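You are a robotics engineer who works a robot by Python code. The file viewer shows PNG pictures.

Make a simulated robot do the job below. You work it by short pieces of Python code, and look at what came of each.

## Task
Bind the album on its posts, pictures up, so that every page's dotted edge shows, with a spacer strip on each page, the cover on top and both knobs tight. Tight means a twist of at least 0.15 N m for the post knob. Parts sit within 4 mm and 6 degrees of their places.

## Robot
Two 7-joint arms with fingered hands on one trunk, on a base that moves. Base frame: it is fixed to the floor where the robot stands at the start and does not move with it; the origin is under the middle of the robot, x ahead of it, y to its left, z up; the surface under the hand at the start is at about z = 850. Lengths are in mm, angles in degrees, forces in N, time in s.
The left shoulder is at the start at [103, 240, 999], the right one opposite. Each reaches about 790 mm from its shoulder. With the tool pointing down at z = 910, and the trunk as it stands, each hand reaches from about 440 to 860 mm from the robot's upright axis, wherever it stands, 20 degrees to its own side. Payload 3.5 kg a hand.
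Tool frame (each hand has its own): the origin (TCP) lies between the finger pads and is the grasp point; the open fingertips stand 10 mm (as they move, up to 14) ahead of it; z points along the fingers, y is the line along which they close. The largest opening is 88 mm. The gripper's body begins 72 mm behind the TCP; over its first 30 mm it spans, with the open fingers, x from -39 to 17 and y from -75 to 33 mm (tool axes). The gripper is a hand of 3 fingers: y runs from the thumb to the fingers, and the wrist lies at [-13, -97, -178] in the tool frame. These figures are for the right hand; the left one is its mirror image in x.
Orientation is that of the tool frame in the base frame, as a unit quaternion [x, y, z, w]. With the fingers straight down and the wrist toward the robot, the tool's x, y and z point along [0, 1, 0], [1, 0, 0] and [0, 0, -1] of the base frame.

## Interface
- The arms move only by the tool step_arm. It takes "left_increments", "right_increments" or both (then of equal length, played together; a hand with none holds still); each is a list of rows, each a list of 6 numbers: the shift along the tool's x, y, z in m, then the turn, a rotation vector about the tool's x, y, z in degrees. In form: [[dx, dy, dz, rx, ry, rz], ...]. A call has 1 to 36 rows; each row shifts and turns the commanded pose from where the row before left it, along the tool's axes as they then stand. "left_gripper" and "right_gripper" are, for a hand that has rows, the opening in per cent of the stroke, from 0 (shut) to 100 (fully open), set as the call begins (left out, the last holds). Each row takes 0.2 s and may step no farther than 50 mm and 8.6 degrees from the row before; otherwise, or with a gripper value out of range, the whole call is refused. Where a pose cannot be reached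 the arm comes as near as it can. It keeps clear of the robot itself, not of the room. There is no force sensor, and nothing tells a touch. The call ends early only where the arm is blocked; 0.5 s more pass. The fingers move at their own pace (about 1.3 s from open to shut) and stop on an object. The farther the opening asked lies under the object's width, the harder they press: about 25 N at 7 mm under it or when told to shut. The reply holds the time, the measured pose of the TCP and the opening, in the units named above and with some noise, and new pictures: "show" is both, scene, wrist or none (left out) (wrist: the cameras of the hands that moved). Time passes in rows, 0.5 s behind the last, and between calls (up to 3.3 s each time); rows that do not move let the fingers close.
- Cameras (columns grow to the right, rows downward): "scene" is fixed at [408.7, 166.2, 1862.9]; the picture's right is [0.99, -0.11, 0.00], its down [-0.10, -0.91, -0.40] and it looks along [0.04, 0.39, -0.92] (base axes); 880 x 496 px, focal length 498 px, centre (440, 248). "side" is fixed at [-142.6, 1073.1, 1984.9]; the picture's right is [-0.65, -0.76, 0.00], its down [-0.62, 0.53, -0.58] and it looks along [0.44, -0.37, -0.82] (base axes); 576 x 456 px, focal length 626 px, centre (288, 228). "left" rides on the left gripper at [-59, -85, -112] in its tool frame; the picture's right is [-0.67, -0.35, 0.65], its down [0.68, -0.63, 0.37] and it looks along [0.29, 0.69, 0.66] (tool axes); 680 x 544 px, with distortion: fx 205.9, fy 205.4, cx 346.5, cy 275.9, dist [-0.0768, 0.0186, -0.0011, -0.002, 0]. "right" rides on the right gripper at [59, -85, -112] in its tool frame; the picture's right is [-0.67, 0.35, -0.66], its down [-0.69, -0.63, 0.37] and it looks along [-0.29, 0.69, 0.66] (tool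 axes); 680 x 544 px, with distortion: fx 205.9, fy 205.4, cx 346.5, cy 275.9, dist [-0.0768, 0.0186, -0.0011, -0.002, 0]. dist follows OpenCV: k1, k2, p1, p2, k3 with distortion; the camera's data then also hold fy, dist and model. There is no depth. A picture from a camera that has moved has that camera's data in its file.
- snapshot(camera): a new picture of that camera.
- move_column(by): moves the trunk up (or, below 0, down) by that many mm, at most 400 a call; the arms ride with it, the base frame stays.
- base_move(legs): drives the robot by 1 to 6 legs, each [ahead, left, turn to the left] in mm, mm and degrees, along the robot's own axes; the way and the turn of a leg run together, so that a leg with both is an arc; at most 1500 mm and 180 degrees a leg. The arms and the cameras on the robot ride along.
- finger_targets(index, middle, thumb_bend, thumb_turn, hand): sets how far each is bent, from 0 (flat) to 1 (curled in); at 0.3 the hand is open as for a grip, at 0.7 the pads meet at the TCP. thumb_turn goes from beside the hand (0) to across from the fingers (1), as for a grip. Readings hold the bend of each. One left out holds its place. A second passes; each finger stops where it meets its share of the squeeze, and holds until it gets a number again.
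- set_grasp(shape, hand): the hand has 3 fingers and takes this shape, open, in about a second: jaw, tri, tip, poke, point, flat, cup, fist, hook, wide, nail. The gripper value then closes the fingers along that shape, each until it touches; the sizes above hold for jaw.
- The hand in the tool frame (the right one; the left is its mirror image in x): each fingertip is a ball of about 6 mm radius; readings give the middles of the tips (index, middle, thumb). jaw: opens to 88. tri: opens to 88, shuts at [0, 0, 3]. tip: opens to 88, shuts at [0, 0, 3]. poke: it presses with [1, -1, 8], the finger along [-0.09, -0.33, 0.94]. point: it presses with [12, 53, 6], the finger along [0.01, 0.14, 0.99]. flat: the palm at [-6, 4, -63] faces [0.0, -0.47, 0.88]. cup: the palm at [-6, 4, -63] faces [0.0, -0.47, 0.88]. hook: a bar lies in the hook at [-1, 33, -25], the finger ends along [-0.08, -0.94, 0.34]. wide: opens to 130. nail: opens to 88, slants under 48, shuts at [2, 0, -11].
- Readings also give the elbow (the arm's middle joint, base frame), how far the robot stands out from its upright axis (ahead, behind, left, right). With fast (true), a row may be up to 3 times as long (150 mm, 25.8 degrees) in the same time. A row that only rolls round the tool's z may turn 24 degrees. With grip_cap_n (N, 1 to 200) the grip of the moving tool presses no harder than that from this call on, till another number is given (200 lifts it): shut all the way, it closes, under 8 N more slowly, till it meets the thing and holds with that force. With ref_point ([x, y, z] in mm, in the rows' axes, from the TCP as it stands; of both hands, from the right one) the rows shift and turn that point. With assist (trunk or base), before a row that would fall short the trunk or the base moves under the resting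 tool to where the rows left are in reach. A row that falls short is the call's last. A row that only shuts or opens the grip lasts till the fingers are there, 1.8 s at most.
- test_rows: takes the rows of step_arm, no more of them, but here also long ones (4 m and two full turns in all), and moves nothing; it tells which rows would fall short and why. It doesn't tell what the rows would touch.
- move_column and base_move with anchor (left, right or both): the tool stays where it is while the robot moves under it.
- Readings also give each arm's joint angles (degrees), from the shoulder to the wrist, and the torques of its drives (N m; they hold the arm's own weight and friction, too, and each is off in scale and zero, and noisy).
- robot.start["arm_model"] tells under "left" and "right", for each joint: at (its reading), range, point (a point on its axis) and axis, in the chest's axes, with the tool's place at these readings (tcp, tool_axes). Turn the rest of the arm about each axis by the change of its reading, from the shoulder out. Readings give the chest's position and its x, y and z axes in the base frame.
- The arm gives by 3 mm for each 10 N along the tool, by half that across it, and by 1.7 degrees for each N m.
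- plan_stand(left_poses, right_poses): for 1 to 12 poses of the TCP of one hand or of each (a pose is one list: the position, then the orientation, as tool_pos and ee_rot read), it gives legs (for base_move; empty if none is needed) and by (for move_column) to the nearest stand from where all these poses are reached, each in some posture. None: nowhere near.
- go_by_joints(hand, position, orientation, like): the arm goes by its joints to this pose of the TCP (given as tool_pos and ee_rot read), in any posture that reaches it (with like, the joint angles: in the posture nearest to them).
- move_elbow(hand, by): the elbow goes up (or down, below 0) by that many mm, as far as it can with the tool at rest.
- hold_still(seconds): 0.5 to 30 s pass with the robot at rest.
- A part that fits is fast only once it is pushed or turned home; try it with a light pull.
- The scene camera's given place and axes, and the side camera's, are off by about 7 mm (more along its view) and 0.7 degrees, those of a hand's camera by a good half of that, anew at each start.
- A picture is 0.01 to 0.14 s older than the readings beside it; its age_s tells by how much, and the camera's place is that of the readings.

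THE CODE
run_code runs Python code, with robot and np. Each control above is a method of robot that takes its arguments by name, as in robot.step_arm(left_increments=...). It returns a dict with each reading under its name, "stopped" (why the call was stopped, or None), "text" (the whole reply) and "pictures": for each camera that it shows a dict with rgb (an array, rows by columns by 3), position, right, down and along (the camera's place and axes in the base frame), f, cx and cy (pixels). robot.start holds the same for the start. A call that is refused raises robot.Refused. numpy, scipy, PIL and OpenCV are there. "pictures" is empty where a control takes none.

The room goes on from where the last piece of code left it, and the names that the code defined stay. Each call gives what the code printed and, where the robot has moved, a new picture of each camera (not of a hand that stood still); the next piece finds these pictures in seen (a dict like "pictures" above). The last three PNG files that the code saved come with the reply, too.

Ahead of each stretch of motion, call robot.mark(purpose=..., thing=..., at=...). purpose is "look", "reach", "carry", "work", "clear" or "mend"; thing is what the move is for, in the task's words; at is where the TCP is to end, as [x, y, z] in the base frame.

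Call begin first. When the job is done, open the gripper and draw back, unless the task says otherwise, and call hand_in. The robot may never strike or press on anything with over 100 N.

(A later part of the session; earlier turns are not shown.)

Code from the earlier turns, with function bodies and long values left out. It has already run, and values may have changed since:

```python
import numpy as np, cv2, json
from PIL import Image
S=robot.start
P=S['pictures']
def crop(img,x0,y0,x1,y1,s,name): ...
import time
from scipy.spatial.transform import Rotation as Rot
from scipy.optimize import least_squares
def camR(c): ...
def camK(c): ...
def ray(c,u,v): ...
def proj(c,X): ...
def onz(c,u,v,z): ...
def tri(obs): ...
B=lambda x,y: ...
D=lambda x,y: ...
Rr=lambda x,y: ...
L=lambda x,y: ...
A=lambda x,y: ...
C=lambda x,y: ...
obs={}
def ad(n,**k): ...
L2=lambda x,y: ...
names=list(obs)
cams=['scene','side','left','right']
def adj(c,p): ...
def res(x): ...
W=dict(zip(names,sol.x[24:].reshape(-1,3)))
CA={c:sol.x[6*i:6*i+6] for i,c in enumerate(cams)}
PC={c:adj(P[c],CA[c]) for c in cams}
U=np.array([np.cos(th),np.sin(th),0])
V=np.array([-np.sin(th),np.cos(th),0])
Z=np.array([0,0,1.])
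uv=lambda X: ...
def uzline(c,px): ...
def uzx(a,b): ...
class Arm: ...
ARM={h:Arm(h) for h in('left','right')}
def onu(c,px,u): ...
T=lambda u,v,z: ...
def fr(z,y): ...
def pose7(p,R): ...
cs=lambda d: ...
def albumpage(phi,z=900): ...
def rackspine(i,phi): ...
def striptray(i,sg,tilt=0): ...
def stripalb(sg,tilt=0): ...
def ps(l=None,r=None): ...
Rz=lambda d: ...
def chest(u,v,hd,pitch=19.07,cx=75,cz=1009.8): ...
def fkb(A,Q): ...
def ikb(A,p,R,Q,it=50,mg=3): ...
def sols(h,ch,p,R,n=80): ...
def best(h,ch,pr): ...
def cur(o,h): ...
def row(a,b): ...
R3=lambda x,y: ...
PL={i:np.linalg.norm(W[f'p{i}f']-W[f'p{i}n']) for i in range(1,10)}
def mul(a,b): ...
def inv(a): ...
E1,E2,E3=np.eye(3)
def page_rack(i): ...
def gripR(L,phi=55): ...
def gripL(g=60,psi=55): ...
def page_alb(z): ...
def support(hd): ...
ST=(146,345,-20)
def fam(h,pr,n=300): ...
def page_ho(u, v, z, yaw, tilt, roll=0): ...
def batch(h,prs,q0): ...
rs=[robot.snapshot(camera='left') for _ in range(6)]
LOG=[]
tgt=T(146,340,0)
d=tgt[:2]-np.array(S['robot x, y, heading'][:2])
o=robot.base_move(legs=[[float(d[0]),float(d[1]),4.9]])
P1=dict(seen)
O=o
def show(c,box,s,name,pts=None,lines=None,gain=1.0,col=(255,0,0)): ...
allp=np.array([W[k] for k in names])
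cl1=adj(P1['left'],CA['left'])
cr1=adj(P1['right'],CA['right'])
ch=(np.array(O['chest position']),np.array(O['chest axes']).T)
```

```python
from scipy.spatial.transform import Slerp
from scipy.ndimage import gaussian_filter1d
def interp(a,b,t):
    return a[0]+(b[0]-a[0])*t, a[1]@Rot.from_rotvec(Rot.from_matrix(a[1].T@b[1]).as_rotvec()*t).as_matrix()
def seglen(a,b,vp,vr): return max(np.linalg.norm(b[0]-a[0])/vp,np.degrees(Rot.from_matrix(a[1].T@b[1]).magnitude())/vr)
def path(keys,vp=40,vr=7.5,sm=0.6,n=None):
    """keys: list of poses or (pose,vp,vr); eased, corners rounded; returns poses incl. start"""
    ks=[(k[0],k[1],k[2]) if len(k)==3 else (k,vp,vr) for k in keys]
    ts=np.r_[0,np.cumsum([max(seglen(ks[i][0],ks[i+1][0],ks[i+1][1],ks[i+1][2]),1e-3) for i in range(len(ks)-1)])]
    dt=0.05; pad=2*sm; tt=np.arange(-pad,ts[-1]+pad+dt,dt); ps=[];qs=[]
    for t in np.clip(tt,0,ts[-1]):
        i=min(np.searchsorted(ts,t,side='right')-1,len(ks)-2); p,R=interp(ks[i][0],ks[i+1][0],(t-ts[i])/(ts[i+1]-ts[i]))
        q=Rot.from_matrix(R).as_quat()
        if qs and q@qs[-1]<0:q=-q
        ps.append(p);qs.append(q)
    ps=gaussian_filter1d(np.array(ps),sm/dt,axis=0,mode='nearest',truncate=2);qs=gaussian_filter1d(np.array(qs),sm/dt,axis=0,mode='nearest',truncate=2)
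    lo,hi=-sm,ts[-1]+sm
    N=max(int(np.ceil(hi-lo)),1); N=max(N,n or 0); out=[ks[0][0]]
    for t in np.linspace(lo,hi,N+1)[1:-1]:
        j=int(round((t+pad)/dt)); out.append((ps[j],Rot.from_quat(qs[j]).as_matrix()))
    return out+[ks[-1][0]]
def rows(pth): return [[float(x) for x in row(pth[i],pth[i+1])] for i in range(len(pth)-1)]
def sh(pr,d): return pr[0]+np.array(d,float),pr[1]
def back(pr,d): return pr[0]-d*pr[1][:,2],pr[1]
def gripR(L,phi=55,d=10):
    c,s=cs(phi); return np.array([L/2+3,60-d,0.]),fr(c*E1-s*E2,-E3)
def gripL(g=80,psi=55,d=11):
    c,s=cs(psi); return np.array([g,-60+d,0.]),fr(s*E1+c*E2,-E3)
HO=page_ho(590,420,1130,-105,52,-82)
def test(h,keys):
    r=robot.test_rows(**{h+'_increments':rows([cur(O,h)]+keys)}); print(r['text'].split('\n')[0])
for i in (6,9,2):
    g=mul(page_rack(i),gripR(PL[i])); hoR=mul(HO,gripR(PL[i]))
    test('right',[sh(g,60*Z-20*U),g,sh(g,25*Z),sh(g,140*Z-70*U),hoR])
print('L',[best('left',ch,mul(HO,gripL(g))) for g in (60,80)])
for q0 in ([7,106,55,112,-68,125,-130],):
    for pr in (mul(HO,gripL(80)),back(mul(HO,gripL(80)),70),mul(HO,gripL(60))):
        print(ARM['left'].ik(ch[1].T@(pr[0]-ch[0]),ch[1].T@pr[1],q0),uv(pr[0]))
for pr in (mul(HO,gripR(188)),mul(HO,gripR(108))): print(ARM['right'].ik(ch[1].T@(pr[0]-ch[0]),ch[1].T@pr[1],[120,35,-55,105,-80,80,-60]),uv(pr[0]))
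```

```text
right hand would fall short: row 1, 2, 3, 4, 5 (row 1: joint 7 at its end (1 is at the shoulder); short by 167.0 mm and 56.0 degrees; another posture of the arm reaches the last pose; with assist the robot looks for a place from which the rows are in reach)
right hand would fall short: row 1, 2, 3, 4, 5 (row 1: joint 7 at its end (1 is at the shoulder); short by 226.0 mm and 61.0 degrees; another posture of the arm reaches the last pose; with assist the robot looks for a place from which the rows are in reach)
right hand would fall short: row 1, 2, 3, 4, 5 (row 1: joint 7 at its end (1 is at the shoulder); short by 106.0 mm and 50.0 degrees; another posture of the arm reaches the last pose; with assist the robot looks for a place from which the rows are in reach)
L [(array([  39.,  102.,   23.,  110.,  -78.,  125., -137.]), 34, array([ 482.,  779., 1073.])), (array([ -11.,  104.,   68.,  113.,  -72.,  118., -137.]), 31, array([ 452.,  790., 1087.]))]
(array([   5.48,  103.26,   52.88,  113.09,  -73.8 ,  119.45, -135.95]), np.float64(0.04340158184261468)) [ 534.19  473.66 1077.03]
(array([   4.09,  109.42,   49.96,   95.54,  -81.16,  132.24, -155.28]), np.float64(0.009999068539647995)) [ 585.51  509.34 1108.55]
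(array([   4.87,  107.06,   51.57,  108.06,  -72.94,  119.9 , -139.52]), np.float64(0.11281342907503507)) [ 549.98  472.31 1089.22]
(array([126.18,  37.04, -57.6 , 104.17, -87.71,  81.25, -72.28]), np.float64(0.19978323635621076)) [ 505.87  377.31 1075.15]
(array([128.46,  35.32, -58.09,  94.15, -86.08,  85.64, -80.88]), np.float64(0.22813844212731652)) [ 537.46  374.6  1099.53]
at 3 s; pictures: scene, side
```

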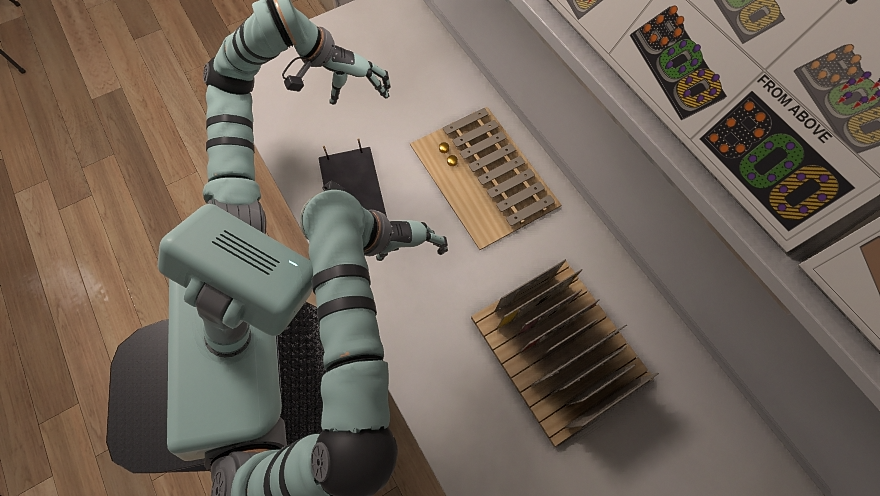

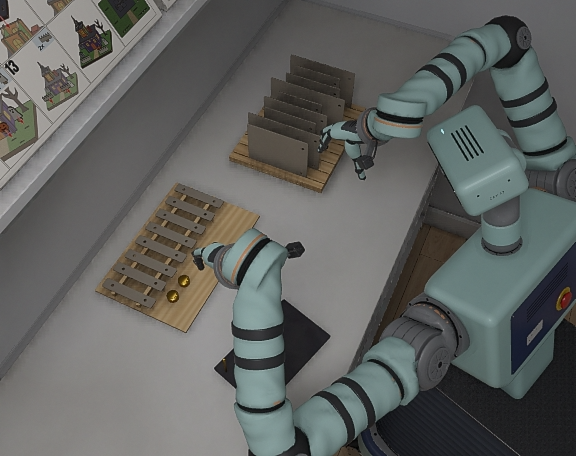

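```python
def ikw(h,pr,q): return ARM[h].ik(ch[1].T@(pr[0]-ch[0]),ch[1].T@pr[1],q)
def fkw(h,q):
    p,R,ps,ax=ARM[h].fk(np.array(q,float)); return (ch[0]+ch[1]@p,ch[1]@R),ps@ch[1].T+ch[0]
def corners(Pg,L): return np.array([Pg[0]+Pg[1]@np.array([x,y,0]) for x,y in ((0,-60),(L,-60),(L,60),(0,60))])
def sim(h,pth,q,grip=None,L=188,every=2):
    for k,pr in enumerate(pth):
        q,e=ikw(h,pr,q)
        if k%every==0 or k==len(pth)-1:
            pw=fkw(h,q)[1]; s=f'{k} {q.round()} e={e:.1f} tcp{uv(pr[0]).round()} elb{uv(pw[3]).round()} wr{uv(pw[5]).round()}'
            if grip is not None:
                Pg=mul(pr,inv(grip)); c=np.array([uv(x) for x in corners(Pg,L)]); s+=f' n{uv(Pg[1][:,2]).round(1)} min{c.min(0).round()}'
            print(s)
    return q
g=mul(page_rack(6),gripR(188)); up=sh(g,140*Z-70*U); hoR=mul(HO,gripR(188))
print(np.degrees(Rot.from_matrix(hoR[1]@up[1].T).magnitude()),uv(Rot.from_matrix(hoR[1]@up[1].T).as_rotvec()))
q1,e=ikw('right',g,[115,50,-80,55,-60,75,60]);print(q1,e)
q=sim('right',path([g,sh(g,25*Z),up,hoR]),q1,gripR(188))
q2,e=ikw('right',up,q1); q3=np.array([126,37,-58,104,-88,81,-72.])
print('joint path');sim('right',[fkw('right',q2+(q3-q2)*t)[0] for t in np.linspace(0,1,11)],q2,gripR(188),every=1)
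```

```text
158.70409935806504 [ 0.75  1.75 -2.01]
[114.17  56.58 -80.61  62.68 -61.75  70.47  61.82] 0.022977992916305152
0 [114.  57. -81.  63. -62.  70.  62.] e=0.0 tcp[758.  -4. 969.] elb[ 382. -129. 1087.] wr[ 666. -101. 1122.] n[-0. -1.  0.] min[661.  -4. 859.]
2 [119.  59. -81.  64. -63.  75.  64.] e=0.0 tcp[ 742.   -4. 1018.] elb[ 371. -130. 1112.] wr[ 651. -101. 1171.] n[ 0. -1. -0.] min[645.  -4. 908.]
4 [126.  65. -81.  68. -64.  81.  68.] e=0.0 tcp[ 702.   -4. 1084.] elb[ 342. -138. 1144.] wr[ 611. -101. 1237.] n[-0. -1. -0.] min[605.  -4. 974.]
6 [131.  66. -82.  74. -65.  81.  83.] e=0.0 tcp[ 677.   19. 1107.] elb[ 329. -137. 1162.] wr[ 590.  -75. 1265.] n[-0.1 -1.  -0. ] min[570.   7. 988.]
8 [135.  66. -85.  79. -66.  78. 105.] e=0.0 tcp[ 660.   54. 1104.] elb[ 328. -129. 1174.] wr[ 583.  -35. 1269.] n[-0.3 -0.9 -0.1] min[544.  27. 973.]
10 [138.  64. -87.  83. -67.  76. 125.] e=0.0 tcp[ 643.   89. 1100.] elb[ 330. -119. 1186.] wr[ 577.    2. 1271.] n[-0.5 -0.9 -0.1] min[527.  48. 962.]
12 [142.  62. -89.  86. -67.  76. 144.] e=0.0 tcp[ 627.  124. 1097.] elb[ 333. -106. 1198.] wr[ 572.   36. 1272.] n[-0.7 -0.8 -0. ] min[519.  73. 955.]
14 [144.  59. -91.  88. -66.  75. 162.] e=0.0 tcp[ 610.  159. 1094.] elb[ 337.  -93. 1208.] wr[ 567.   68. 1270.] n[-0.8 -0.6  0. ] min[518. 102. 952.]
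16 [ 162.   53. -117.   90.  -41.   65.  169.] e=0.0 tcp[ 593.  194. 1091.] elb[ 311.  -44. 1264.] wr[ 561.   98. 1267.] n[-0.9 -0.5  0.1] min[524. 136. 954.]
18 [ 167.   46. -127.   87.  -23.   67.  169.] e=19.1 tcp[ 576.  229. 1088.] elb[ 316.   -5. 1280.] wr[ 575.  117. 1258.] n[-0.9 -0.3  0.2] min[528. 174. 959.]
20 [ 167.   39. -132.   84.  -10.   72.  169.] e=45.5 tcp[ 560.  265. 1085.] elb[ 331.   25. 1279.] wr[ 595.  131. 1238.] n[-0.9 -0.2  0.4] min[500. 216. 968.]
22 [ 167.   33. -137.   85.    4.   74.  169.] e=71.0 tcp[ 543.  300. 1082.] elb[ 344.   51. 1276.] wr[ 606.  144. 1205.] n[-0.9 -0.   0.5] min[478. 262. 980.]
24 [ 167.   37. -136.  103.   30.   53.  169.] e=93.4 tcp[ 526.  335. 1079.] elb[ 337.   34. 1278.] wr[ 561.  151. 1142.] n[-0.8  0.1  0.6] min[462. 311. 993.]
26 [117.  30. -45. 103. 136. -98. 161.] e=0.0 tcp[ 510.  369. 1076.] elb[ 455.  -18. 1086.] wr[ 502.  230. 1223.] n[-0.6  0.1  0.8] min[ 438.  357. 1007.]
27 [117.  30. -45. 104. 135. -96. 164.] e=0.2 tcp[ 506.  377. 1075.] elb[ 456.  -16. 1088.] wr[ 498.  236. 1220.] n[-0.6  0.2  0.8] min[ 433.  361. 1010.]
joint path
0 [129.  66. -81.  69. -64.  84.  68.] e=0.0 tcp[ 688.   -4. 1109.] elb[ 332. -139. 1154.] wr[ 596. -101. 1261.] n[-0. -1. -0.] min[591.  -4. 999.]
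1 [129.  63. -79.  73. -66.  83.  54.] e=0.1 tcp[ 693.   36. 1105.] elb[ 344. -130. 1155.] wr[ 603.  -60. 1259.] n[ 0.2 -1.   0.2] min[599.  -5. 984.]
2 [129.  61. -77.  76. -68.  83.  40.] e=0.1 tcp[ 695.   78. 1102.] elb[ 355. -120. 1156.] wr[ 605.  -19. 1255.] n[ 0.4 -0.8  0.4] min[612.   4. 981.]
3 [129.  58. -76.  80. -70.  82.  26.] e=0.1 tcp[ 691.  123. 1100.] elb[ 366. -110. 1157.] wr[ 604.   20. 1251.] n[ 0.6 -0.6  0.5] min[629.  29. 988.]
4 [130.  55. -74.  83. -71.  81.  12.] e=0.1 tcp[ 682.  168. 1098.] elb[ 376. -100. 1157.] wr[ 598.   58. 1247.] n[ 0.6 -0.4  0.7] min[ 645.   70. 1002.]
5 [130.  52. -73.  87. -73.  80.  -3.] e=0.1 tcp[ 666.  212. 1096.] elb[ 385.  -89. 1158.] wr[ 589.   94. 1242.] n[ 0.5 -0.1  0.8] min[ 657.  115. 1023.]
6 [130.  50. -71.  90. -74.  79. -17.] e=0.1 tcp[ 644.  254. 1094.] elb[ 393.  -78. 1158.] wr[ 577.  128. 1238.] n[0.4 0.1 0.9] min[ 607.  159. 1047.]
7 [130.  47. -69.  94. -76.  78. -31.] e=0.1 tcp[ 616.  293. 1090.] elb[ 401.  -67. 1158.] wr[ 561.  160. 1233.] n[0.2 0.2 1. ] min[ 556.  209. 1052.]
8 [130.  45. -68.  97. -78.  77. -45.] e=0.1 tcp[ 583.  327. 1085.] elb[ 408.  -56. 1158.] wr[ 543.  188. 1228.] n[-0.1  0.3  0.9] min[ 508.  262. 1042.]
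9 [131.  42. -66. 101. -79.  76. -59.] e=0.1 tcp[ 547.  355. 1080.] elb[ 414.  -45. 1159.] wr[ 522.  214. 1223.] n[-0.4  0.3  0.9] min[ 468.  313. 1027.]
10 [131.  40. -65. 104. -80.  75. -73.] e=0.1 tcp[ 509.  377. 1073.] elb[ 420.  -34. 1159.] wr[ 500.  236. 1218.] n[-0.6  0.2  0.8] min[ 436.  360. 1008.]
at 3 s; pictures: none, as the robot has not moved
```

```python
def gbj(h,pr,like):
    global O
    O=robot.go_by_joints(hand=h,position=[float(x) for x in pr[0]],orientation=[float(x) for x in Rot.from_matrix(pr[1]).as_quat()],like=[float(x) for x in like]); return O
def mark(p,t,pr): robot.mark(purpose=p,thing=t,at=[round(float(x),1) for x in pr[0]])
g=mul(page_rack(6),gripR(PL[6])); pre=sh(g,100*Z-30*U)
q,e=ikw('right',pre,[118,57,-81,63,-62,73,63]);print(q,e)
mark('reach','longest page',g)
print(gbj('right',pre,q)['text'])
print(pre[0])
```

```text
[125.    60.17 -81.53  62.04 -63.19  80.91  64.  ] 0.2267976660731682
t: 6.5
left_tool_pos: [324.7, 808.2, 1105.1]
left_ee_rot: [0.677, 0.736, -0.001, 0.0]
left_opening: 87.7
left_shape: jaw
left_bend: [0.3, 0.3, 0.3, 0.97]
left_fingertips: [[-5.0, 48.8, 1.9], [8.1, 49.6, 3.3], [-0.6, -49.5, 1.0]]
left_joint angles: [-9.2, 99.7, 83.7, 109.8, 150.9, -132.0, 78.3]
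left_joint torques: [2.38, 8.91, 4.03, -1.38, -0.2, 0.06, 0.08]
left_elbow: [58.0, 908.5, 1070.3]
right_tool_pos: [661.9, 303.2, 1068.0]
right_ee_rot: [-0.206, 0.931, 0.064, 0.293]
right_opening: 87.7
right_shape: jaw
right_bend: [0.3, 0.3, 0.3, 0.97]
right_fingertips: [[3.7, 48.5, 2.0], [-9.3, 50.2, 2.8], [-0.3, -50.3, 1.1]]
right_joint angles: [124.8, 60.8, -79.6, 63.3, -65.0, 81.4, 65.3]
right_joint torques: [19.17, 3.77, 2.91, -0.37, 0.48, -0.17, 0.06]
right_elbow: [383.6, 32.5, 1133.0]
trunk travel left (down, up): [-100.0, 355.0]
robot x, y, heading: [-23.6, 370.7, 5.0]
stands out: [706.0, 241.0, 599.0, 435.0]
chest position: [47.4, 374.6, 1006.8]
chest axes: [[0.9406, 0.0819, -0.3296], [-0.087, 0.9962, -0.0008], [0.3283, 0.0295, 0.9441]]
[ 661.09  303.68 1068.59]
at 6 s; pictures: scene, right, side
```

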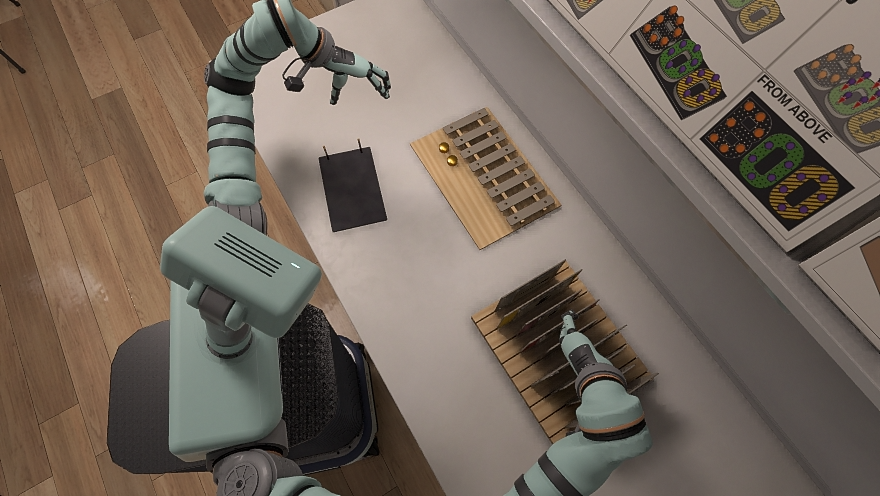

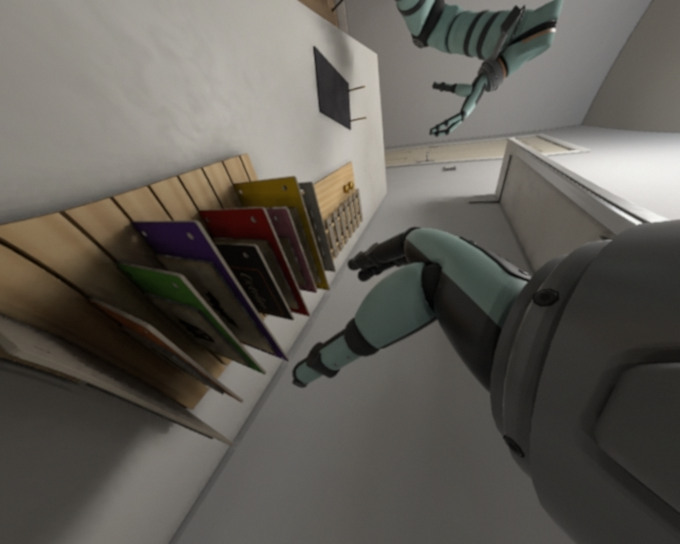

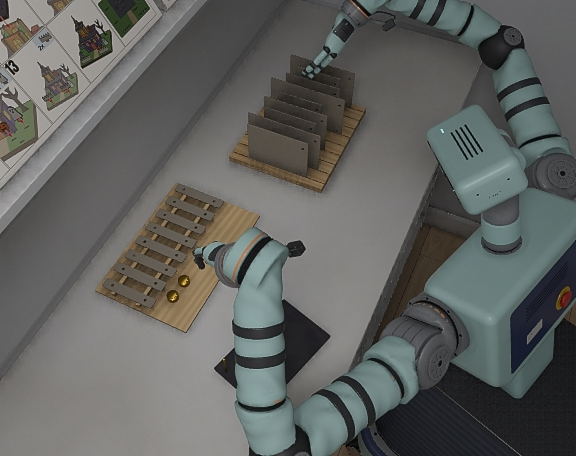

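```python
P2=dict(seen); LOG.append(('pre6',{'right':P2['right']}))
cr2=adj(P2['right'],CA['right'])
show(cr2,(90,150,370,410),5,'a.png',allp,gain=1.8)
show(cr2,(0,260,270,470),5,'b.png',allp,gain=1.8)
show(cr2,(295,35,385,135),10,'c.png',allp)
```

```text
at 6 s; pictures: a.png, b.png, c.png
```

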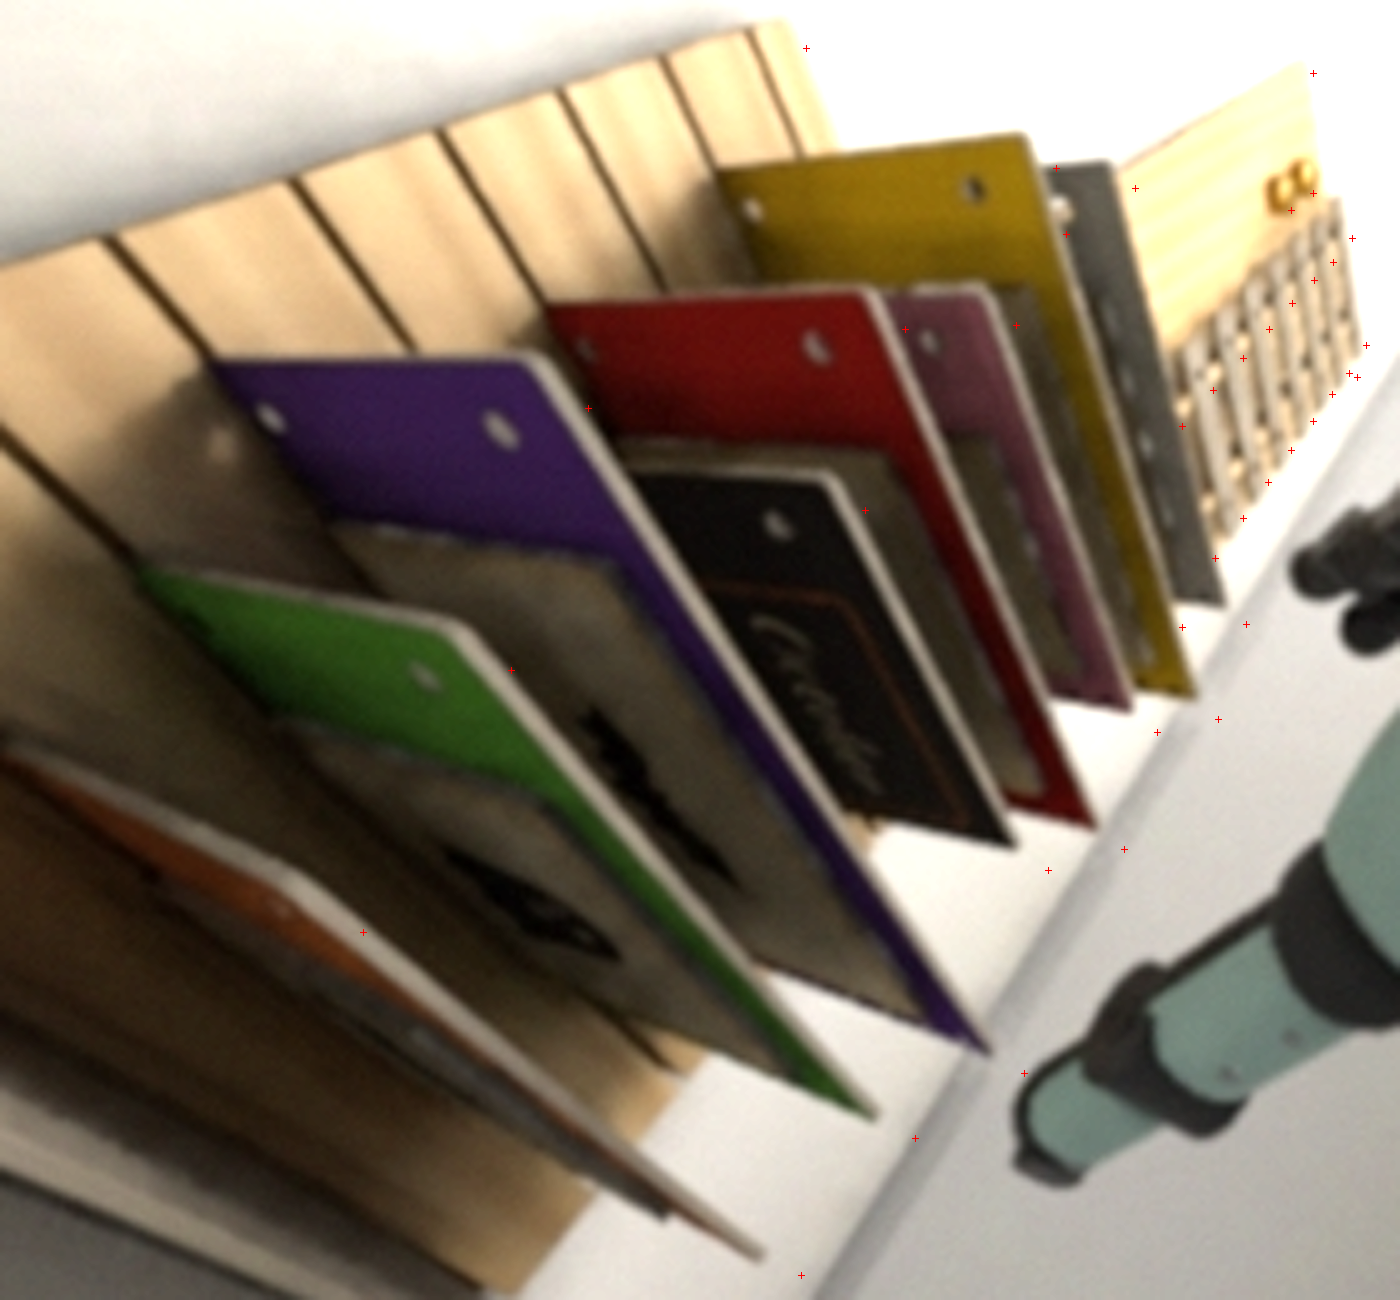

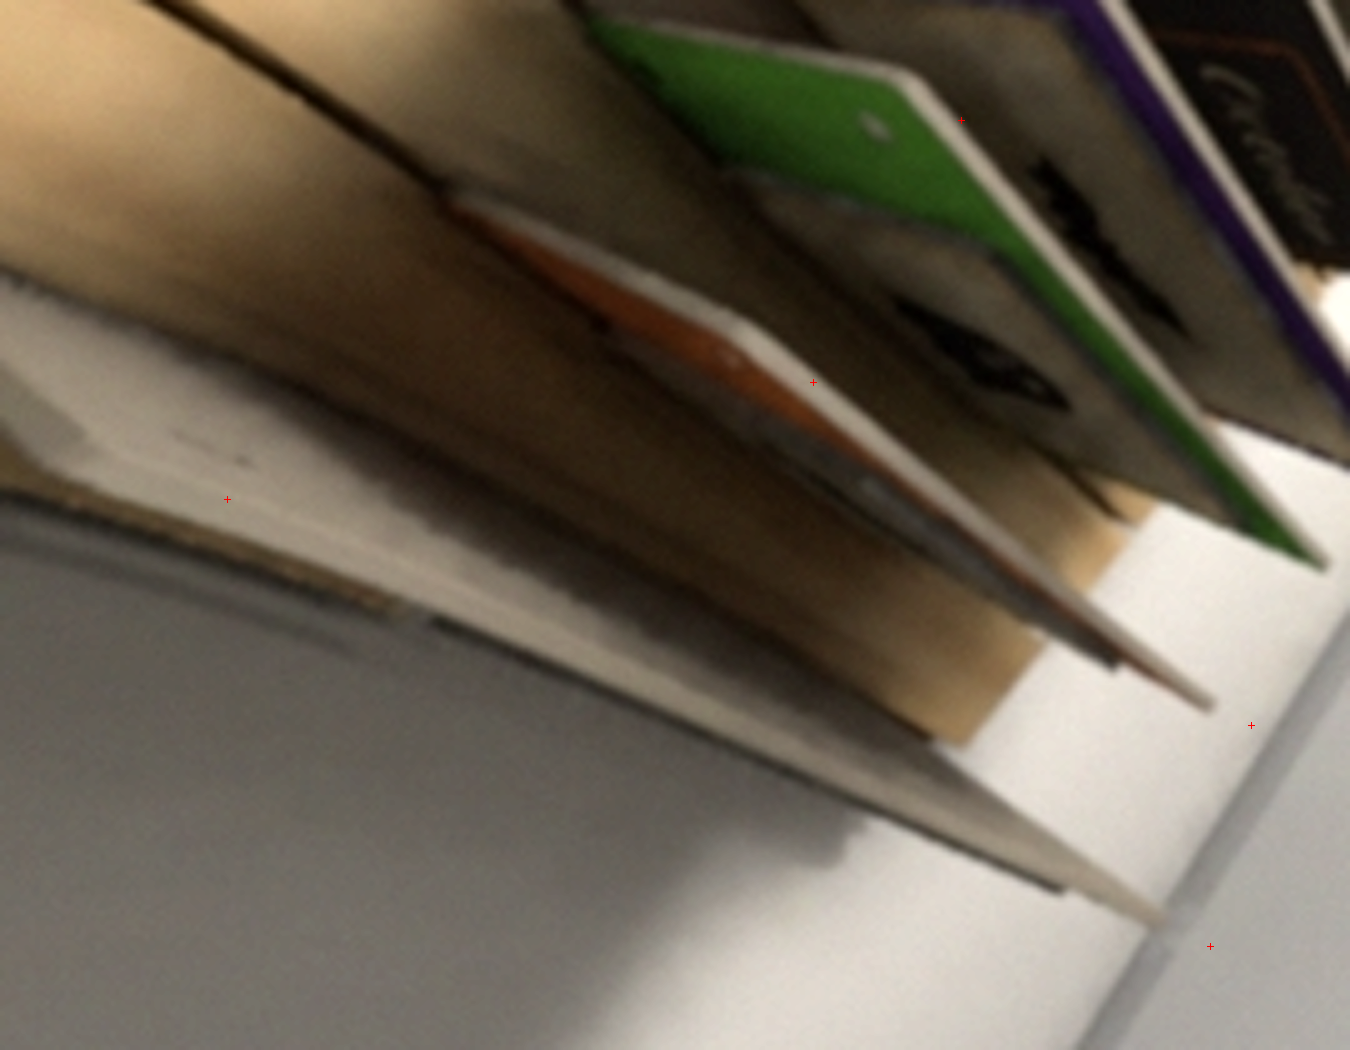

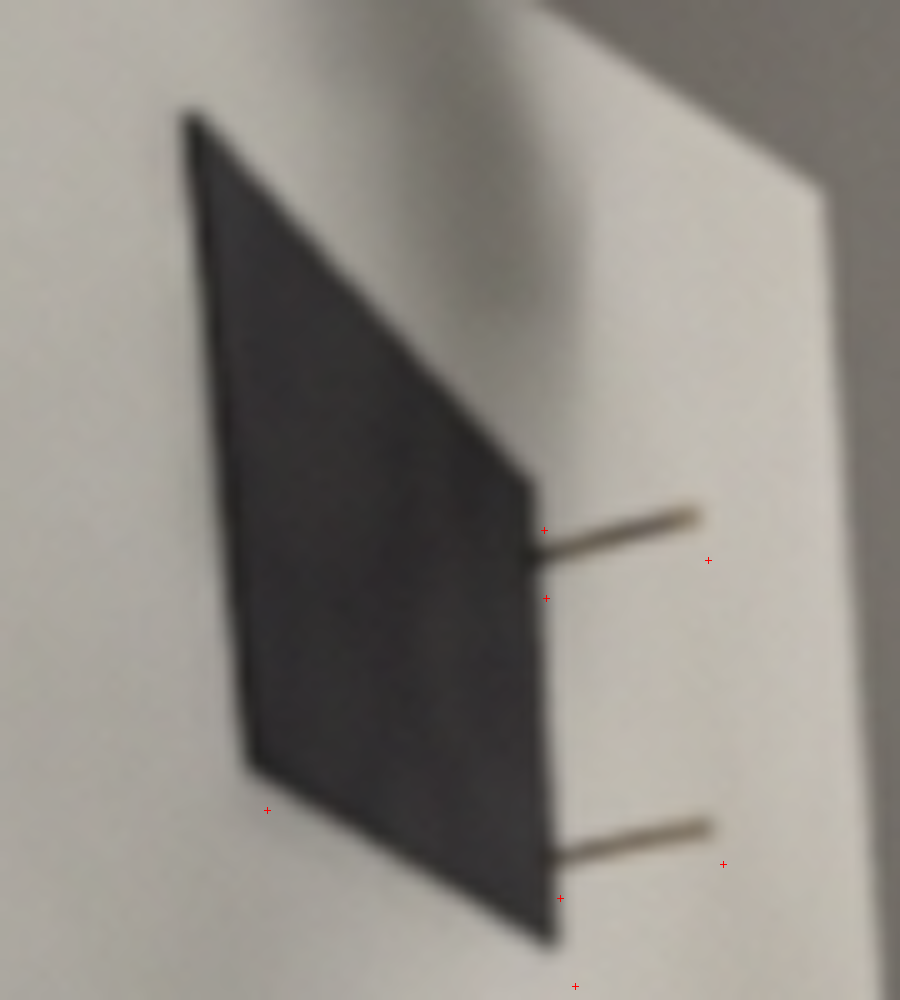

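```python
def Zm(x0,y0,s): return lambda x,y:(x0+(x+0.5)/s-0.5,y0+(y+0.5)/s-0.5)
VW={'scene0':('scene',P['scene'],0),'side0':('side',P['side'],0),'left0':('left',P['left'],0),'right0':('right',P['right'],0),
    'left1':('left',P1['left'],1),'right1':('right',P1['right'],1),'right2':('right',P2['right'],1)}
OB={}
for k,o_ in obs.items():
    for c,uvp in o_.items(): OB[(c+'0',k)]=(uvp,0.5)
def put(v,f,d,s=0.5):
    for k,p in d.items(): OB[(v,k)]=(f(*p),s)
put('right2',Zm(90,150,5),{'p6n':(537,356),'p6f':(991,1056),'p7n':(458,624),'p7f':(879,1119),'p4n':(871,288),'p4f':(1097,829),'p5n':(832,473),'p5f':(1019,848),'p3n':(988,287),'p3f':(1135,712),
  'p2n':(1024,132),'p2f':(1199,698),'p1n':(1112,160),'p1f':(1227,607),'p8n':(291,874),'p8f':(766,1258)},0.7)
put('right2',Zm(0,260,5),{'p9f':(1170,924)},1)
put('right2',Zm(295,35,10),{'post1 top':(703,515),'post1 base':(535,560),'post2 top':(715,826),'post2 base':(550,859),'back NL':(532,481),'back FL':(555,950),'back FR':(251,768),'back NR':(190,108)})
put('left1',Zm(400,280,6),{'post2 top':(118,621),'post2 base':(202,620),'post1 top':(369,1000),'post1 base':(428,946),'back FR':(718,62),'back NR':(1410,522),'back NL':(474,1087),'back FL':(116,570)})
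put('left1',Zm(320,10,4),{'p1n':(944,115),'p1f':(524,286),'p2f':(526,242),'tray a':(302,1265),'tray b':(645,707),'knob1':(263,1110),'knob2':(305,1045)},0.6)
put('right1',Zm(0,70,4),{'tray a':(59,216),'tray b':(1053,740),'knob1':(489,274),'knob2':(614,351),'back FR':(399,828)},0.6)
def gray(c): return c['rgb'].astype(np.float32).mean(2)
def blob(c,p,r=3.0,dark=True,it=4):
    G=gray(c); p=np.array(p,float)
    for _ in range(it):
        n=int(np.ceil(r*1.3))+1; xs,ys=np.meshgrid(np.arange(-n,n+.01,.25),np.arange(-n,n+.01,.25))
        I=cv2.remap(G,(xs+p[0]).astype(np.float32),(ys+p[1]).astype(np.float32),cv2.INTER_CUBIC); rr=np.hypot(xs,ys)
        bg=np.median(I[(rr>r*.85)&(rr<r*1.15)]); w=(bg-I if dark else I-bg)*(rr<r); w=np.clip(w-0.3*w.max(),0,None)
        p=p+np.array([(w*xs).sum(),(w*ys).sum()])/w.sum()
    return p
for v,cc in (('left1',cl1),('right1',cr1),('scene0',PC['scene']),('side0',PC['side'])):
    for i in range(1,9):
        for e in 'nf':
            k=f's{i}{e}'; p0=proj(cc,W[k])[0]; p=blob(cc,p0,3.0 if v!='right1' or i>2 else 4)
            if np.linalg.norm(p-p0)<3.5: OB[(v,k)]=(tuple(p),0.3)
            else: print('skip',v,k)
W['back NR']=W['back NL']+W['back FR']-W['back FL']
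show(P['left'],(295,245,405,410),8,'a.png',[cur(S,'left')[0]+cur(S,'left')[1]@np.array(t) for t in S['left_fingertips']],gain=1.5)
show(P['right'],(280,240,400,400),8,'b.png',[cur(S,'right')[0]+cur(S,'right')[1]@np.array(t) for t in S['right_fingertips']],gain=1.5)
def bundle(verbose=True,basesig=(4,4,.4)):
    global W,CA,BO,VA
    ks=sorted({k for v,k in OB}); vs=list(VW); hv=[v for v in vs if VW[v][0] in('left','right')]
    sg={'scene':[5,5,9,.5,.5,.5],'side':[5,5,9,.5,.5,.5],'left':[3.5,3.5,3.5,.4,.4,.4],'right':[3.5,3.5,3.5,.4,.4,.4]}
    per={v:[(j,)+OB[(v,k)] for j,k in enumerate(ks) if (v,k) in OB] for v in vs}
    per={v:(np.array([x[0] for x in l]),np.array([x[1] for x in l]),np.array([x[2] for x in l])) for v,l in per.items() if l}
    n0=27+6*len(hv)
    def view(x,v):
        cn,pic,mv=VW[v]; c=adj(pic,x[6*cams.index(cn):][:6])
        if v in hv:
            c=adj(c,x[27+6*hv.index(v):][:6])
            if mv==0:   # pre-drive views are shifted into the present frame
                R=Rz(x[26]); c['position']=R@c['position']+np.r_[x[24:26],0]
                for a in('right','down','along'): c[a]=R@c[a]
        return c
    ip=[j for j,k in enumerate(ks) if k[0]=='p' and k[1].isdigit() and len(k)==3]; isx=[j for j,k in enumerate(ks) if k[0]=='s' and k[1].isdigit()]
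    def rs(x):
        X=x[n0:].reshape(-1,3); r=[x[6*i:6*i+6]/sg[c] for i,c in enumerate(cams)]+[x[24:27]/basesig,(x[27:n0].reshape(-1,6)/[.5,.5,.5,.1,.1,.1]).ravel()]
        for v,(j,p,s) in per.items(): r.append(((proj(view(x,v),X[j])-p)/s[:,None]).ravel())
        r.append((X[ip,2]-X[ip,2].mean())/.5); r.append((X[isx,2]-X[isx,2].mean())/.2)
        for a in '12': r.append((X[ks.index(f'post{a} top'),:2]-X[ks.index(f'post{a} base'),:2])/.2)
        for a in ('top','base'): r.append([(X[ks.index(f'post1 {a}'),2]-X[ks.index(f'post2 {a}'),2])/.1])
        return np.concatenate(r)
    x0=np.r_[np.concatenate([CA[c] for c in cams]),np.zeros(3+6*len(hv)),np.array([W[k] for k in ks]).ravel()]
    so=least_squares(rs,x0,loss='soft_l1',max_nfev=30); x=so.x
    CA={c:x[6*i:6*i+6] for i,c in enumerate(cams)}; BO=x[24:27]; W.update(zip(ks,x[n0:].reshape(-1,3))); VA={v:view(x,v) for v in vs}
    cov=np.linalg.inv(so.jac.T@so.jac)
    if verbose:
        for i,c in enumerate(cams): print(c,CA[c],'+-',np.sqrt(np.diag(cov))[6*i:6*i+6])
        print('base',BO)
        for i,v in enumerate(vs):
            if v in per:
                j,p,s=per[v]; e=proj(VA[v],x[n0:].reshape(-1,3)[j])-p; print(v,len(j),'rms px',np.sqrt((e**2).mean()).round(2),'worst',ks[j[np.abs(e).max(1).argmax()]],np.abs(e).max().round(1), x[27+6*hv.index(v):][:6] if v in hv else '')
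t0=time.time();bundle();print(time.time()-t0)
for k in sorted(W): print(k,uv(W[k]))
```

```text
scene [-1.97 -0.59 -1.73 -0.51  0.06  0.29] +- [3.11 2.93 4.04 0.15 0.16 0.2 ]
side [ 2.68 -0.89  1.25  0.32 -0.18  0.23] +- [4.02 3.83 5.69 0.16 0.17 0.18]
left [ 3.54  0.35 -1.32  0.11  0.4   0.22] +- [2.13 2.31 2.38 0.16 0.17 0.17]
right [ 2.82  3.95 -0.03 -0.41 -0.15 -0.01] +- [2.42 1.83 2.04 0.18 0.13 0.14]
base [-1.65  0.46 -0.01]
scene0 46 rms px 0.34 worst p4n 1.5 
side0 48 rms px 0.29 worst p8f 1.4 
left0 36 rms px 0.37 worst p1f 1.3 [-0.14  0.12 -0.25 -0.01 -0.06  0.02]
right0 16 rms px 0.25 worst p4n 0.6 [ 0.06  0.01  0.22 -0.02  0.05  0.02]
left1 31 rms px 0.14 worst tray b 0.5 [ 0.21 -0.11  0.21  0.02  0.09 -0.01]
right1 21 rms px 0.17 worst tray b 0.7 [-0.1  -0.25 -0.72  0.1  -0.09  0.04]
right2 25 rms px 0.36 worst p2n 1.0 [ 0.08 -1.73  0.19 -0.07 -0.01 -0.07]
9.31659984588623
back FL [655.04 657.39 852.93]
back FR [595.27 464.34 852.12]
back NL [534.48 694.56 852.12]
back NR [475.52 502.37 852.58]
knob1 [802.34 557.42 862.66]
knob2 [799.92 516.3  862.9 ]
p1f [826.01 153.1  976.09]
p1n [678.23 153.97 976.23]
p2f [840.39 120.41 976.16]
p2n [662.54 121.83 976.37]
p3f [815.02  88.25 976.03]
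p3n [687.    89.75 976.34]
p4f [831.37  56.64 975.86]
p4n [673.15  57.36 976.34]
p5f [806.14  28.91 976.05]
p5n [696.97  29.57 976.47]
p6f [843.64  -8.07 975.97]
p6n [655.42  -6.4  976.36]
p7f [817.73 -38.1  976.2 ]
p7n [679.35 -36.68 976.3 ]
p8f [809.83 -70.77 976.23]
p8n [692.35 -69.88 976.21]
p9f [ 835.71 -103.36  976.24]
p9n [ 666.52 -101.66  976.22]
post1 base [553.38 677.07 854.86]
post1 top [553.39 677.02 908.56]
post2 base [629.74 652.87 854.86]
post2 top [629.74 652.85 908.56]
rack n1 [633.13 174.79 865.28]
rack n9 [ 632.11 -115.02  867.2 ]
s1f [925.01 590.   871.82]
s1n [845.21 591.6  871.74]
s2f [926.6  547.4  871.81]
s2n [846.49 548.9  871.74]
s3f [923.69 509.72 871.74]
s3n [843.4  511.47 871.69]
s4f [922.26 469.74 871.75]
s4n [842.51 471.64 871.72]
s5f [921.28 429.7  871.78]
s5n [841.31 431.59 871.72]
s6f [920.07 389.97 871.76]
s6n [840.32 391.74 871.71]
s7f [919.14 349.68 871.75]
s7n [839.37 351.69 871.73]
s8f [917.88 309.68 871.75]
s8n [838.36 311.73 871.72]
tray a [741.02 614.1  853.76]
tray b [732.77 293.82 852.7 ]
tray c [951.63 287.55 852.36]
tray d [960.16 607.74 853.48]
at 6 s; pictures: a.png, b.png
```

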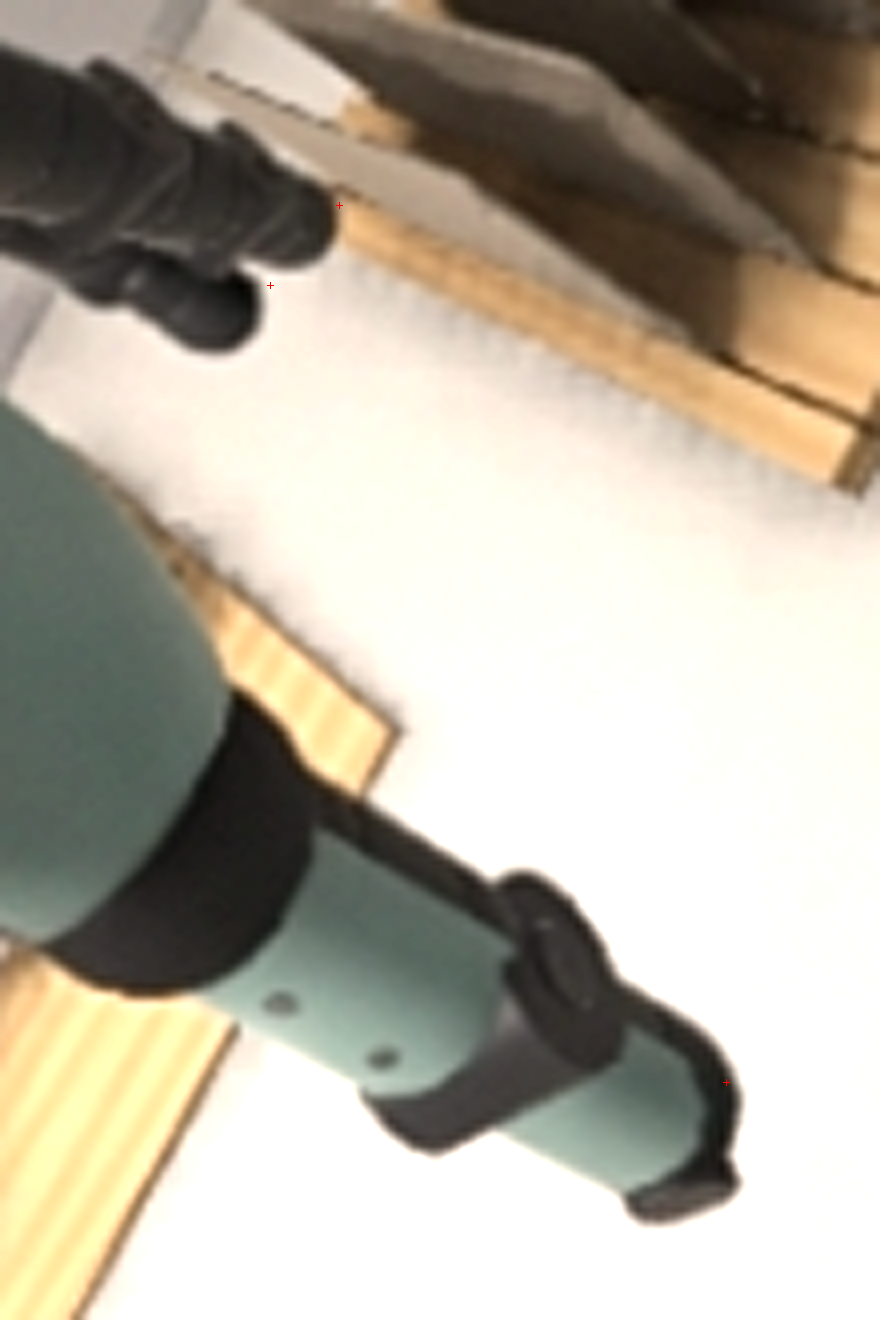

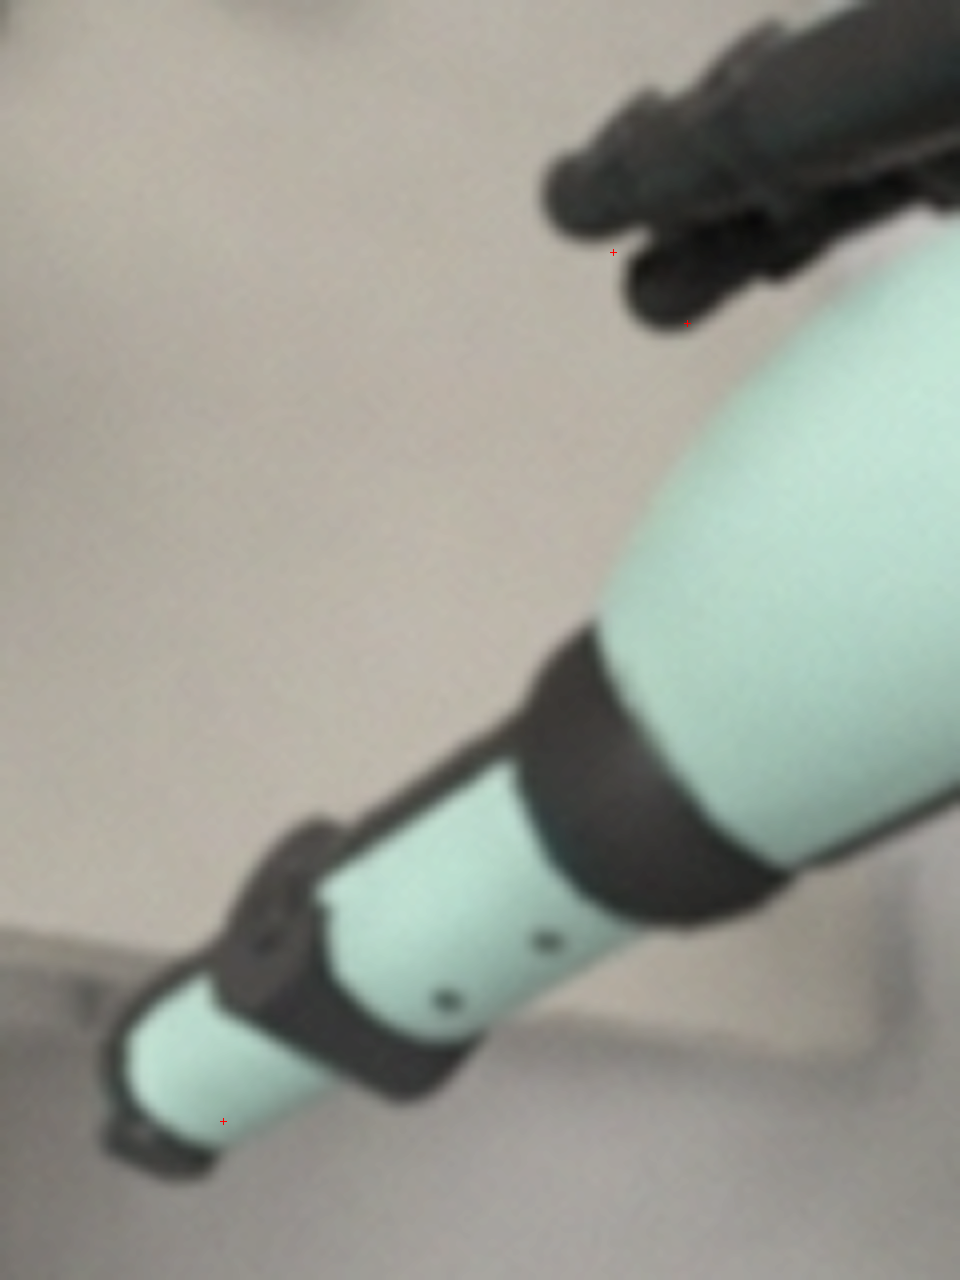

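```python
fl=Zm(295,245,8);fr_=Zm(280,240,8)
TIP=[('left',P['left'],cur(S,'left'),S['left_fingertips'],[fl(288,220),fl(213,303),fl(668,1118)],[.6,.6,1.5]),
     ('right',P['right'],cur(S,'right'),S['right_fingertips'],[fr_(591,193),fr_(673,283),fr_(178,1078)],[.6,.6,1.5])]
def bundle(verbose=True,basesig=(4,4,.4),vsig=(.5,.5,.5,.1,.1,.1)):
    global W,CA,BO,VA
    ks=sorted({k for v,k in OB}); vs=list(VW); hv=[v for v in vs if VW[v][0] in('left','right')]
    sg={'scene':[5,5,9,.5,.5,.5],'side':[5,5,9,.5,.5,.5],'left':[3.5,3.5,3.5,.4,.4,.4],'right':[3.5,3.5,3.5,.4,.4,.4]}
    per={v:[(j,)+OB[(v,k)] for j,k in enumerate(ks) if (v,k) in OB] for v in vs}
    per={v:(np.array([x[0] for x in l]),np.array([x[1] for x in l]),np.array([x[2] for x in l])) for v,l in per.items() if l}
    n0=27+6*len(hv)
    def view(x,v):
        cn,pic,mv=VW[v]; c=adj(pic,x[6*cams.index(cn):][:6])
        if v in hv:
            c=adj(c,x[27+6*hv.index(v):][:6])
            if mv==0:
                R=Rz(x[26]); c['position']=R@c['position']+np.r_[x[24:26],0]
                for a in('right','down','along'): c[a]=R@c[a]
        return c
    ip=[j for j,k in enumerate(ks) if k[0]=='p' and k[1].isdigit() and len(k)==3]; isx=[j for j,k in enumerate(ks) if k[0]=='s' and k[1].isdigit()]
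    def tips(x): return [((proj(adj(pic,x[6*cams.index(cn):][:6]),tp[0]+np.array(ft)@tp[1].T)-np.array(px))/np.array(s)[:,None]).ravel() for cn,pic,tp,ft,px,s in TIP]
    def rs(x):
        X=x[n0:].reshape(-1,3); r=[x[6*i:6*i+6]/sg[c] for i,c in enumerate(cams)]+[x[24:27]/basesig,(x[27:n0].reshape(-1,6)/vsig).ravel()]
        for v,(j,p,s) in per.items(): r.append(((proj(view(x,v),X[j])-p)/s[:,None]).ravel())
        r.append((X[ip,2]-X[ip,2].mean())/.5); r.append((X[isx,2]-X[isx,2].mean())/.2)
        for a in '12': r.append((X[ks.index(f'post{a} top'),:2]-X[ks.index(f'post{a} base'),:2])/.2)
        for a in ('top','base'): r.append([(X[ks.index(f'post1 {a}'),2]-X[ks.index(f'post2 {a}'),2])/.1])
        return np.concatenate(r+tips(x))
    x0=np.r_[np.concatenate([CA[c] for c in cams]),np.zeros(3+6*len(hv)),np.array([W[k] for k in ks]).ravel()]
    so=least_squares(rs,x0,loss='soft_l1',f_scale=2,max_nfev=20); x=so.x
    CA={c:x[6*i:6*i+6] for i,c in enumerate(cams)}; BO=x[24:27]; W.update(zip(ks,x[n0:].reshape(-1,3))); VA={v:view(x,v) for v in vs}
    cov=np.linalg.inv(so.jac.T@so.jac)
    if verbose:
        for i,c in enumerate(cams): print(c,CA[c],'+-',np.sqrt(np.diag(cov))[6*i:6*i+6])
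        print('base',BO,'tips',tips(x))
        for i,v in enumerate(vs):
            if v in per:
                j,p,s=per[v]; e=proj(VA[v],x[n0:].reshape(-1,3)[j])-p; print(v,len(j),'rms px',np.sqrt((e**2).mean()).round(2),'worst',ks[j[np.abs(e).max(1).argmax()]],np.abs(e).max().round(1), x[27+6*hv.index(v):][:6] if v in hv else '')
bundle()
for k in sorted(W): print(k,uv(W[k]))
def onplane(c,px,p0,n):
    o,d=ray(c,*px); return o+d*((p0-o)@n)/(d@n)
f=Zm(90,150,5)
for nm,px,off in [('hole t',(500,430),1.2),('hole b',(270,418),1.2),('block corner',(615,562),4.2),('block corner base',(628,556),1.2),('block far',(925,1018),4.2),('front corner',(530,362),1.2)]:
    print(nm,uv(onplane(VA['right2'],f(*px),W['p6n']-off*V,V)-W['p6n']))
```

```text
scene [ 0.34 -0.85  2.12 -0.56  0.03  0.23] +- [2.55 2.58 1.89 0.14 0.14 0.12]
side [ 2.24 -1.12  7.93  0.36 -0.2   0.14] +- [3.03 3.38 2.73 0.14 0.13 0.12]
left [ 4.46 -1.56  0.87  0.08  0.43  0.17] +- [0.58 0.56 0.93 0.13 0.13 0.12]
right [ 2.63  3.8   2.17 -0.36 -0.14 -0.02] +- [0.51 0.63 0.91 0.13 0.11 0.1 ]
base [-0.88  1.57  0.03] tips [array([-0.45,  0.34,  0.93, -0.28, -1.01, -0.53]), array([ 0.72,  2.9 , -0.66, -0.57,  0.5 , -0.52])]
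scene0 46 rms px 0.33 worst p4n 1.4 
side0 48 rms px 0.27 worst p8f 1.3 
left0 36 rms px 0.37 worst p1f 1.3 [-0.17  0.2  -0.36 -0.01 -0.07  0.02]
right0 16 rms px 0.27 worst p4n 0.7 [ 0.11 -0.05  0.32 -0.03  0.07  0.03]
left1 31 rms px 0.14 worst tray b 0.5 [ 0.35 -0.12  0.21  0.01  0.09 -0.02]
right1 21 rms px 0.16 worst tray b 0.6 [-0.04 -0.31 -0.42  0.08 -0.05  0.03]
right2 25 rms px 0.38 worst p2n 0.9 [-0.2   0.02 -0.02 -0.02 -0.04 -0.06]
back FL [655.89 654.86 852.68]
back FR [596.54 462.54 852.05]
back NL [535.78 691.71 852.08]
back NR [477.24 500.27 852.57]
knob1 [802.72 555.42 862.38]
knob2 [800.37 514.47 862.62]
p1f [826.86 152.75 975.45]
p1n [679.63 153.38 975.69]
p2f [841.31 120.16 975.59]
p2n [664.16 121.36 975.79]
p3f [816.1   88.09 975.45]
p3n [688.54  89.38 975.82]
p4f [832.44  56.63 975.25]
p4n [674.91  57.19 975.74]
p5f [807.35  28.94 975.45]
p5n [698.62  29.41 975.92]
p6f [844.73  -7.91 975.39]
p6n [657.37  -6.47 975.82]
p7f [818.97 -37.84 975.65]
p7n [681.25 -36.62 975.77]
p8f [810.98 -70.4  975.72]
p8n [694.32 -69.7  975.67]
p9f [ 836.97 -102.83  975.7 ]
p9n [ 668.5  -101.49  975.65]
post1 base [554.64 674.36 854.66]
post1 top [554.65 674.31 908.2 ]
post2 base [630.7  650.35 854.65]
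post2 top [630.7  650.32 908.2 ]
rack n1 [634.69 174.05 865.13]
rack n9 [ 634.05 -114.77  867.06]
s1f [924.89 587.98 871.47]
s1n [845.41 589.52 871.38]
s2f [926.52 545.58 871.45]
s2n [846.74 546.99 871.38]
s3f [923.75 508.06 871.36]
s3n [843.71 509.72 871.33]
s4f [922.33 468.21 871.39]
s4n [842.89 470.02 871.35]
s5f [921.42 428.31 871.42]
s5n [841.75 430.13 871.36]
s6f [920.29 388.74 871.4 ]
s6n [840.81 390.43 871.35]
s7f [919.41 348.59 871.39]
s7n [839.94 350.49 871.36]
s8f [918.21 308.7  871.38]
s8n [839.01 310.68 871.35]
tray a [741.57 611.79 853.54]
tray b [733.77 292.8  852.6 ]
tray c [951.74 286.59 852.51]
tray d [959.87 605.69 853.07]
hole t [ 11.21  -1.2  -18.61]
hole b [  9.54  -1.2  -89.04]
block corner [33.09 -4.2  -6.12]
block corner base [34.19 -1.2  -7.44]
block far [171.23  -4.2  -12.51]
front corner [ 0.23 -1.2   0.04]
at 6 s; pictures: none, as the robot has not moved
```

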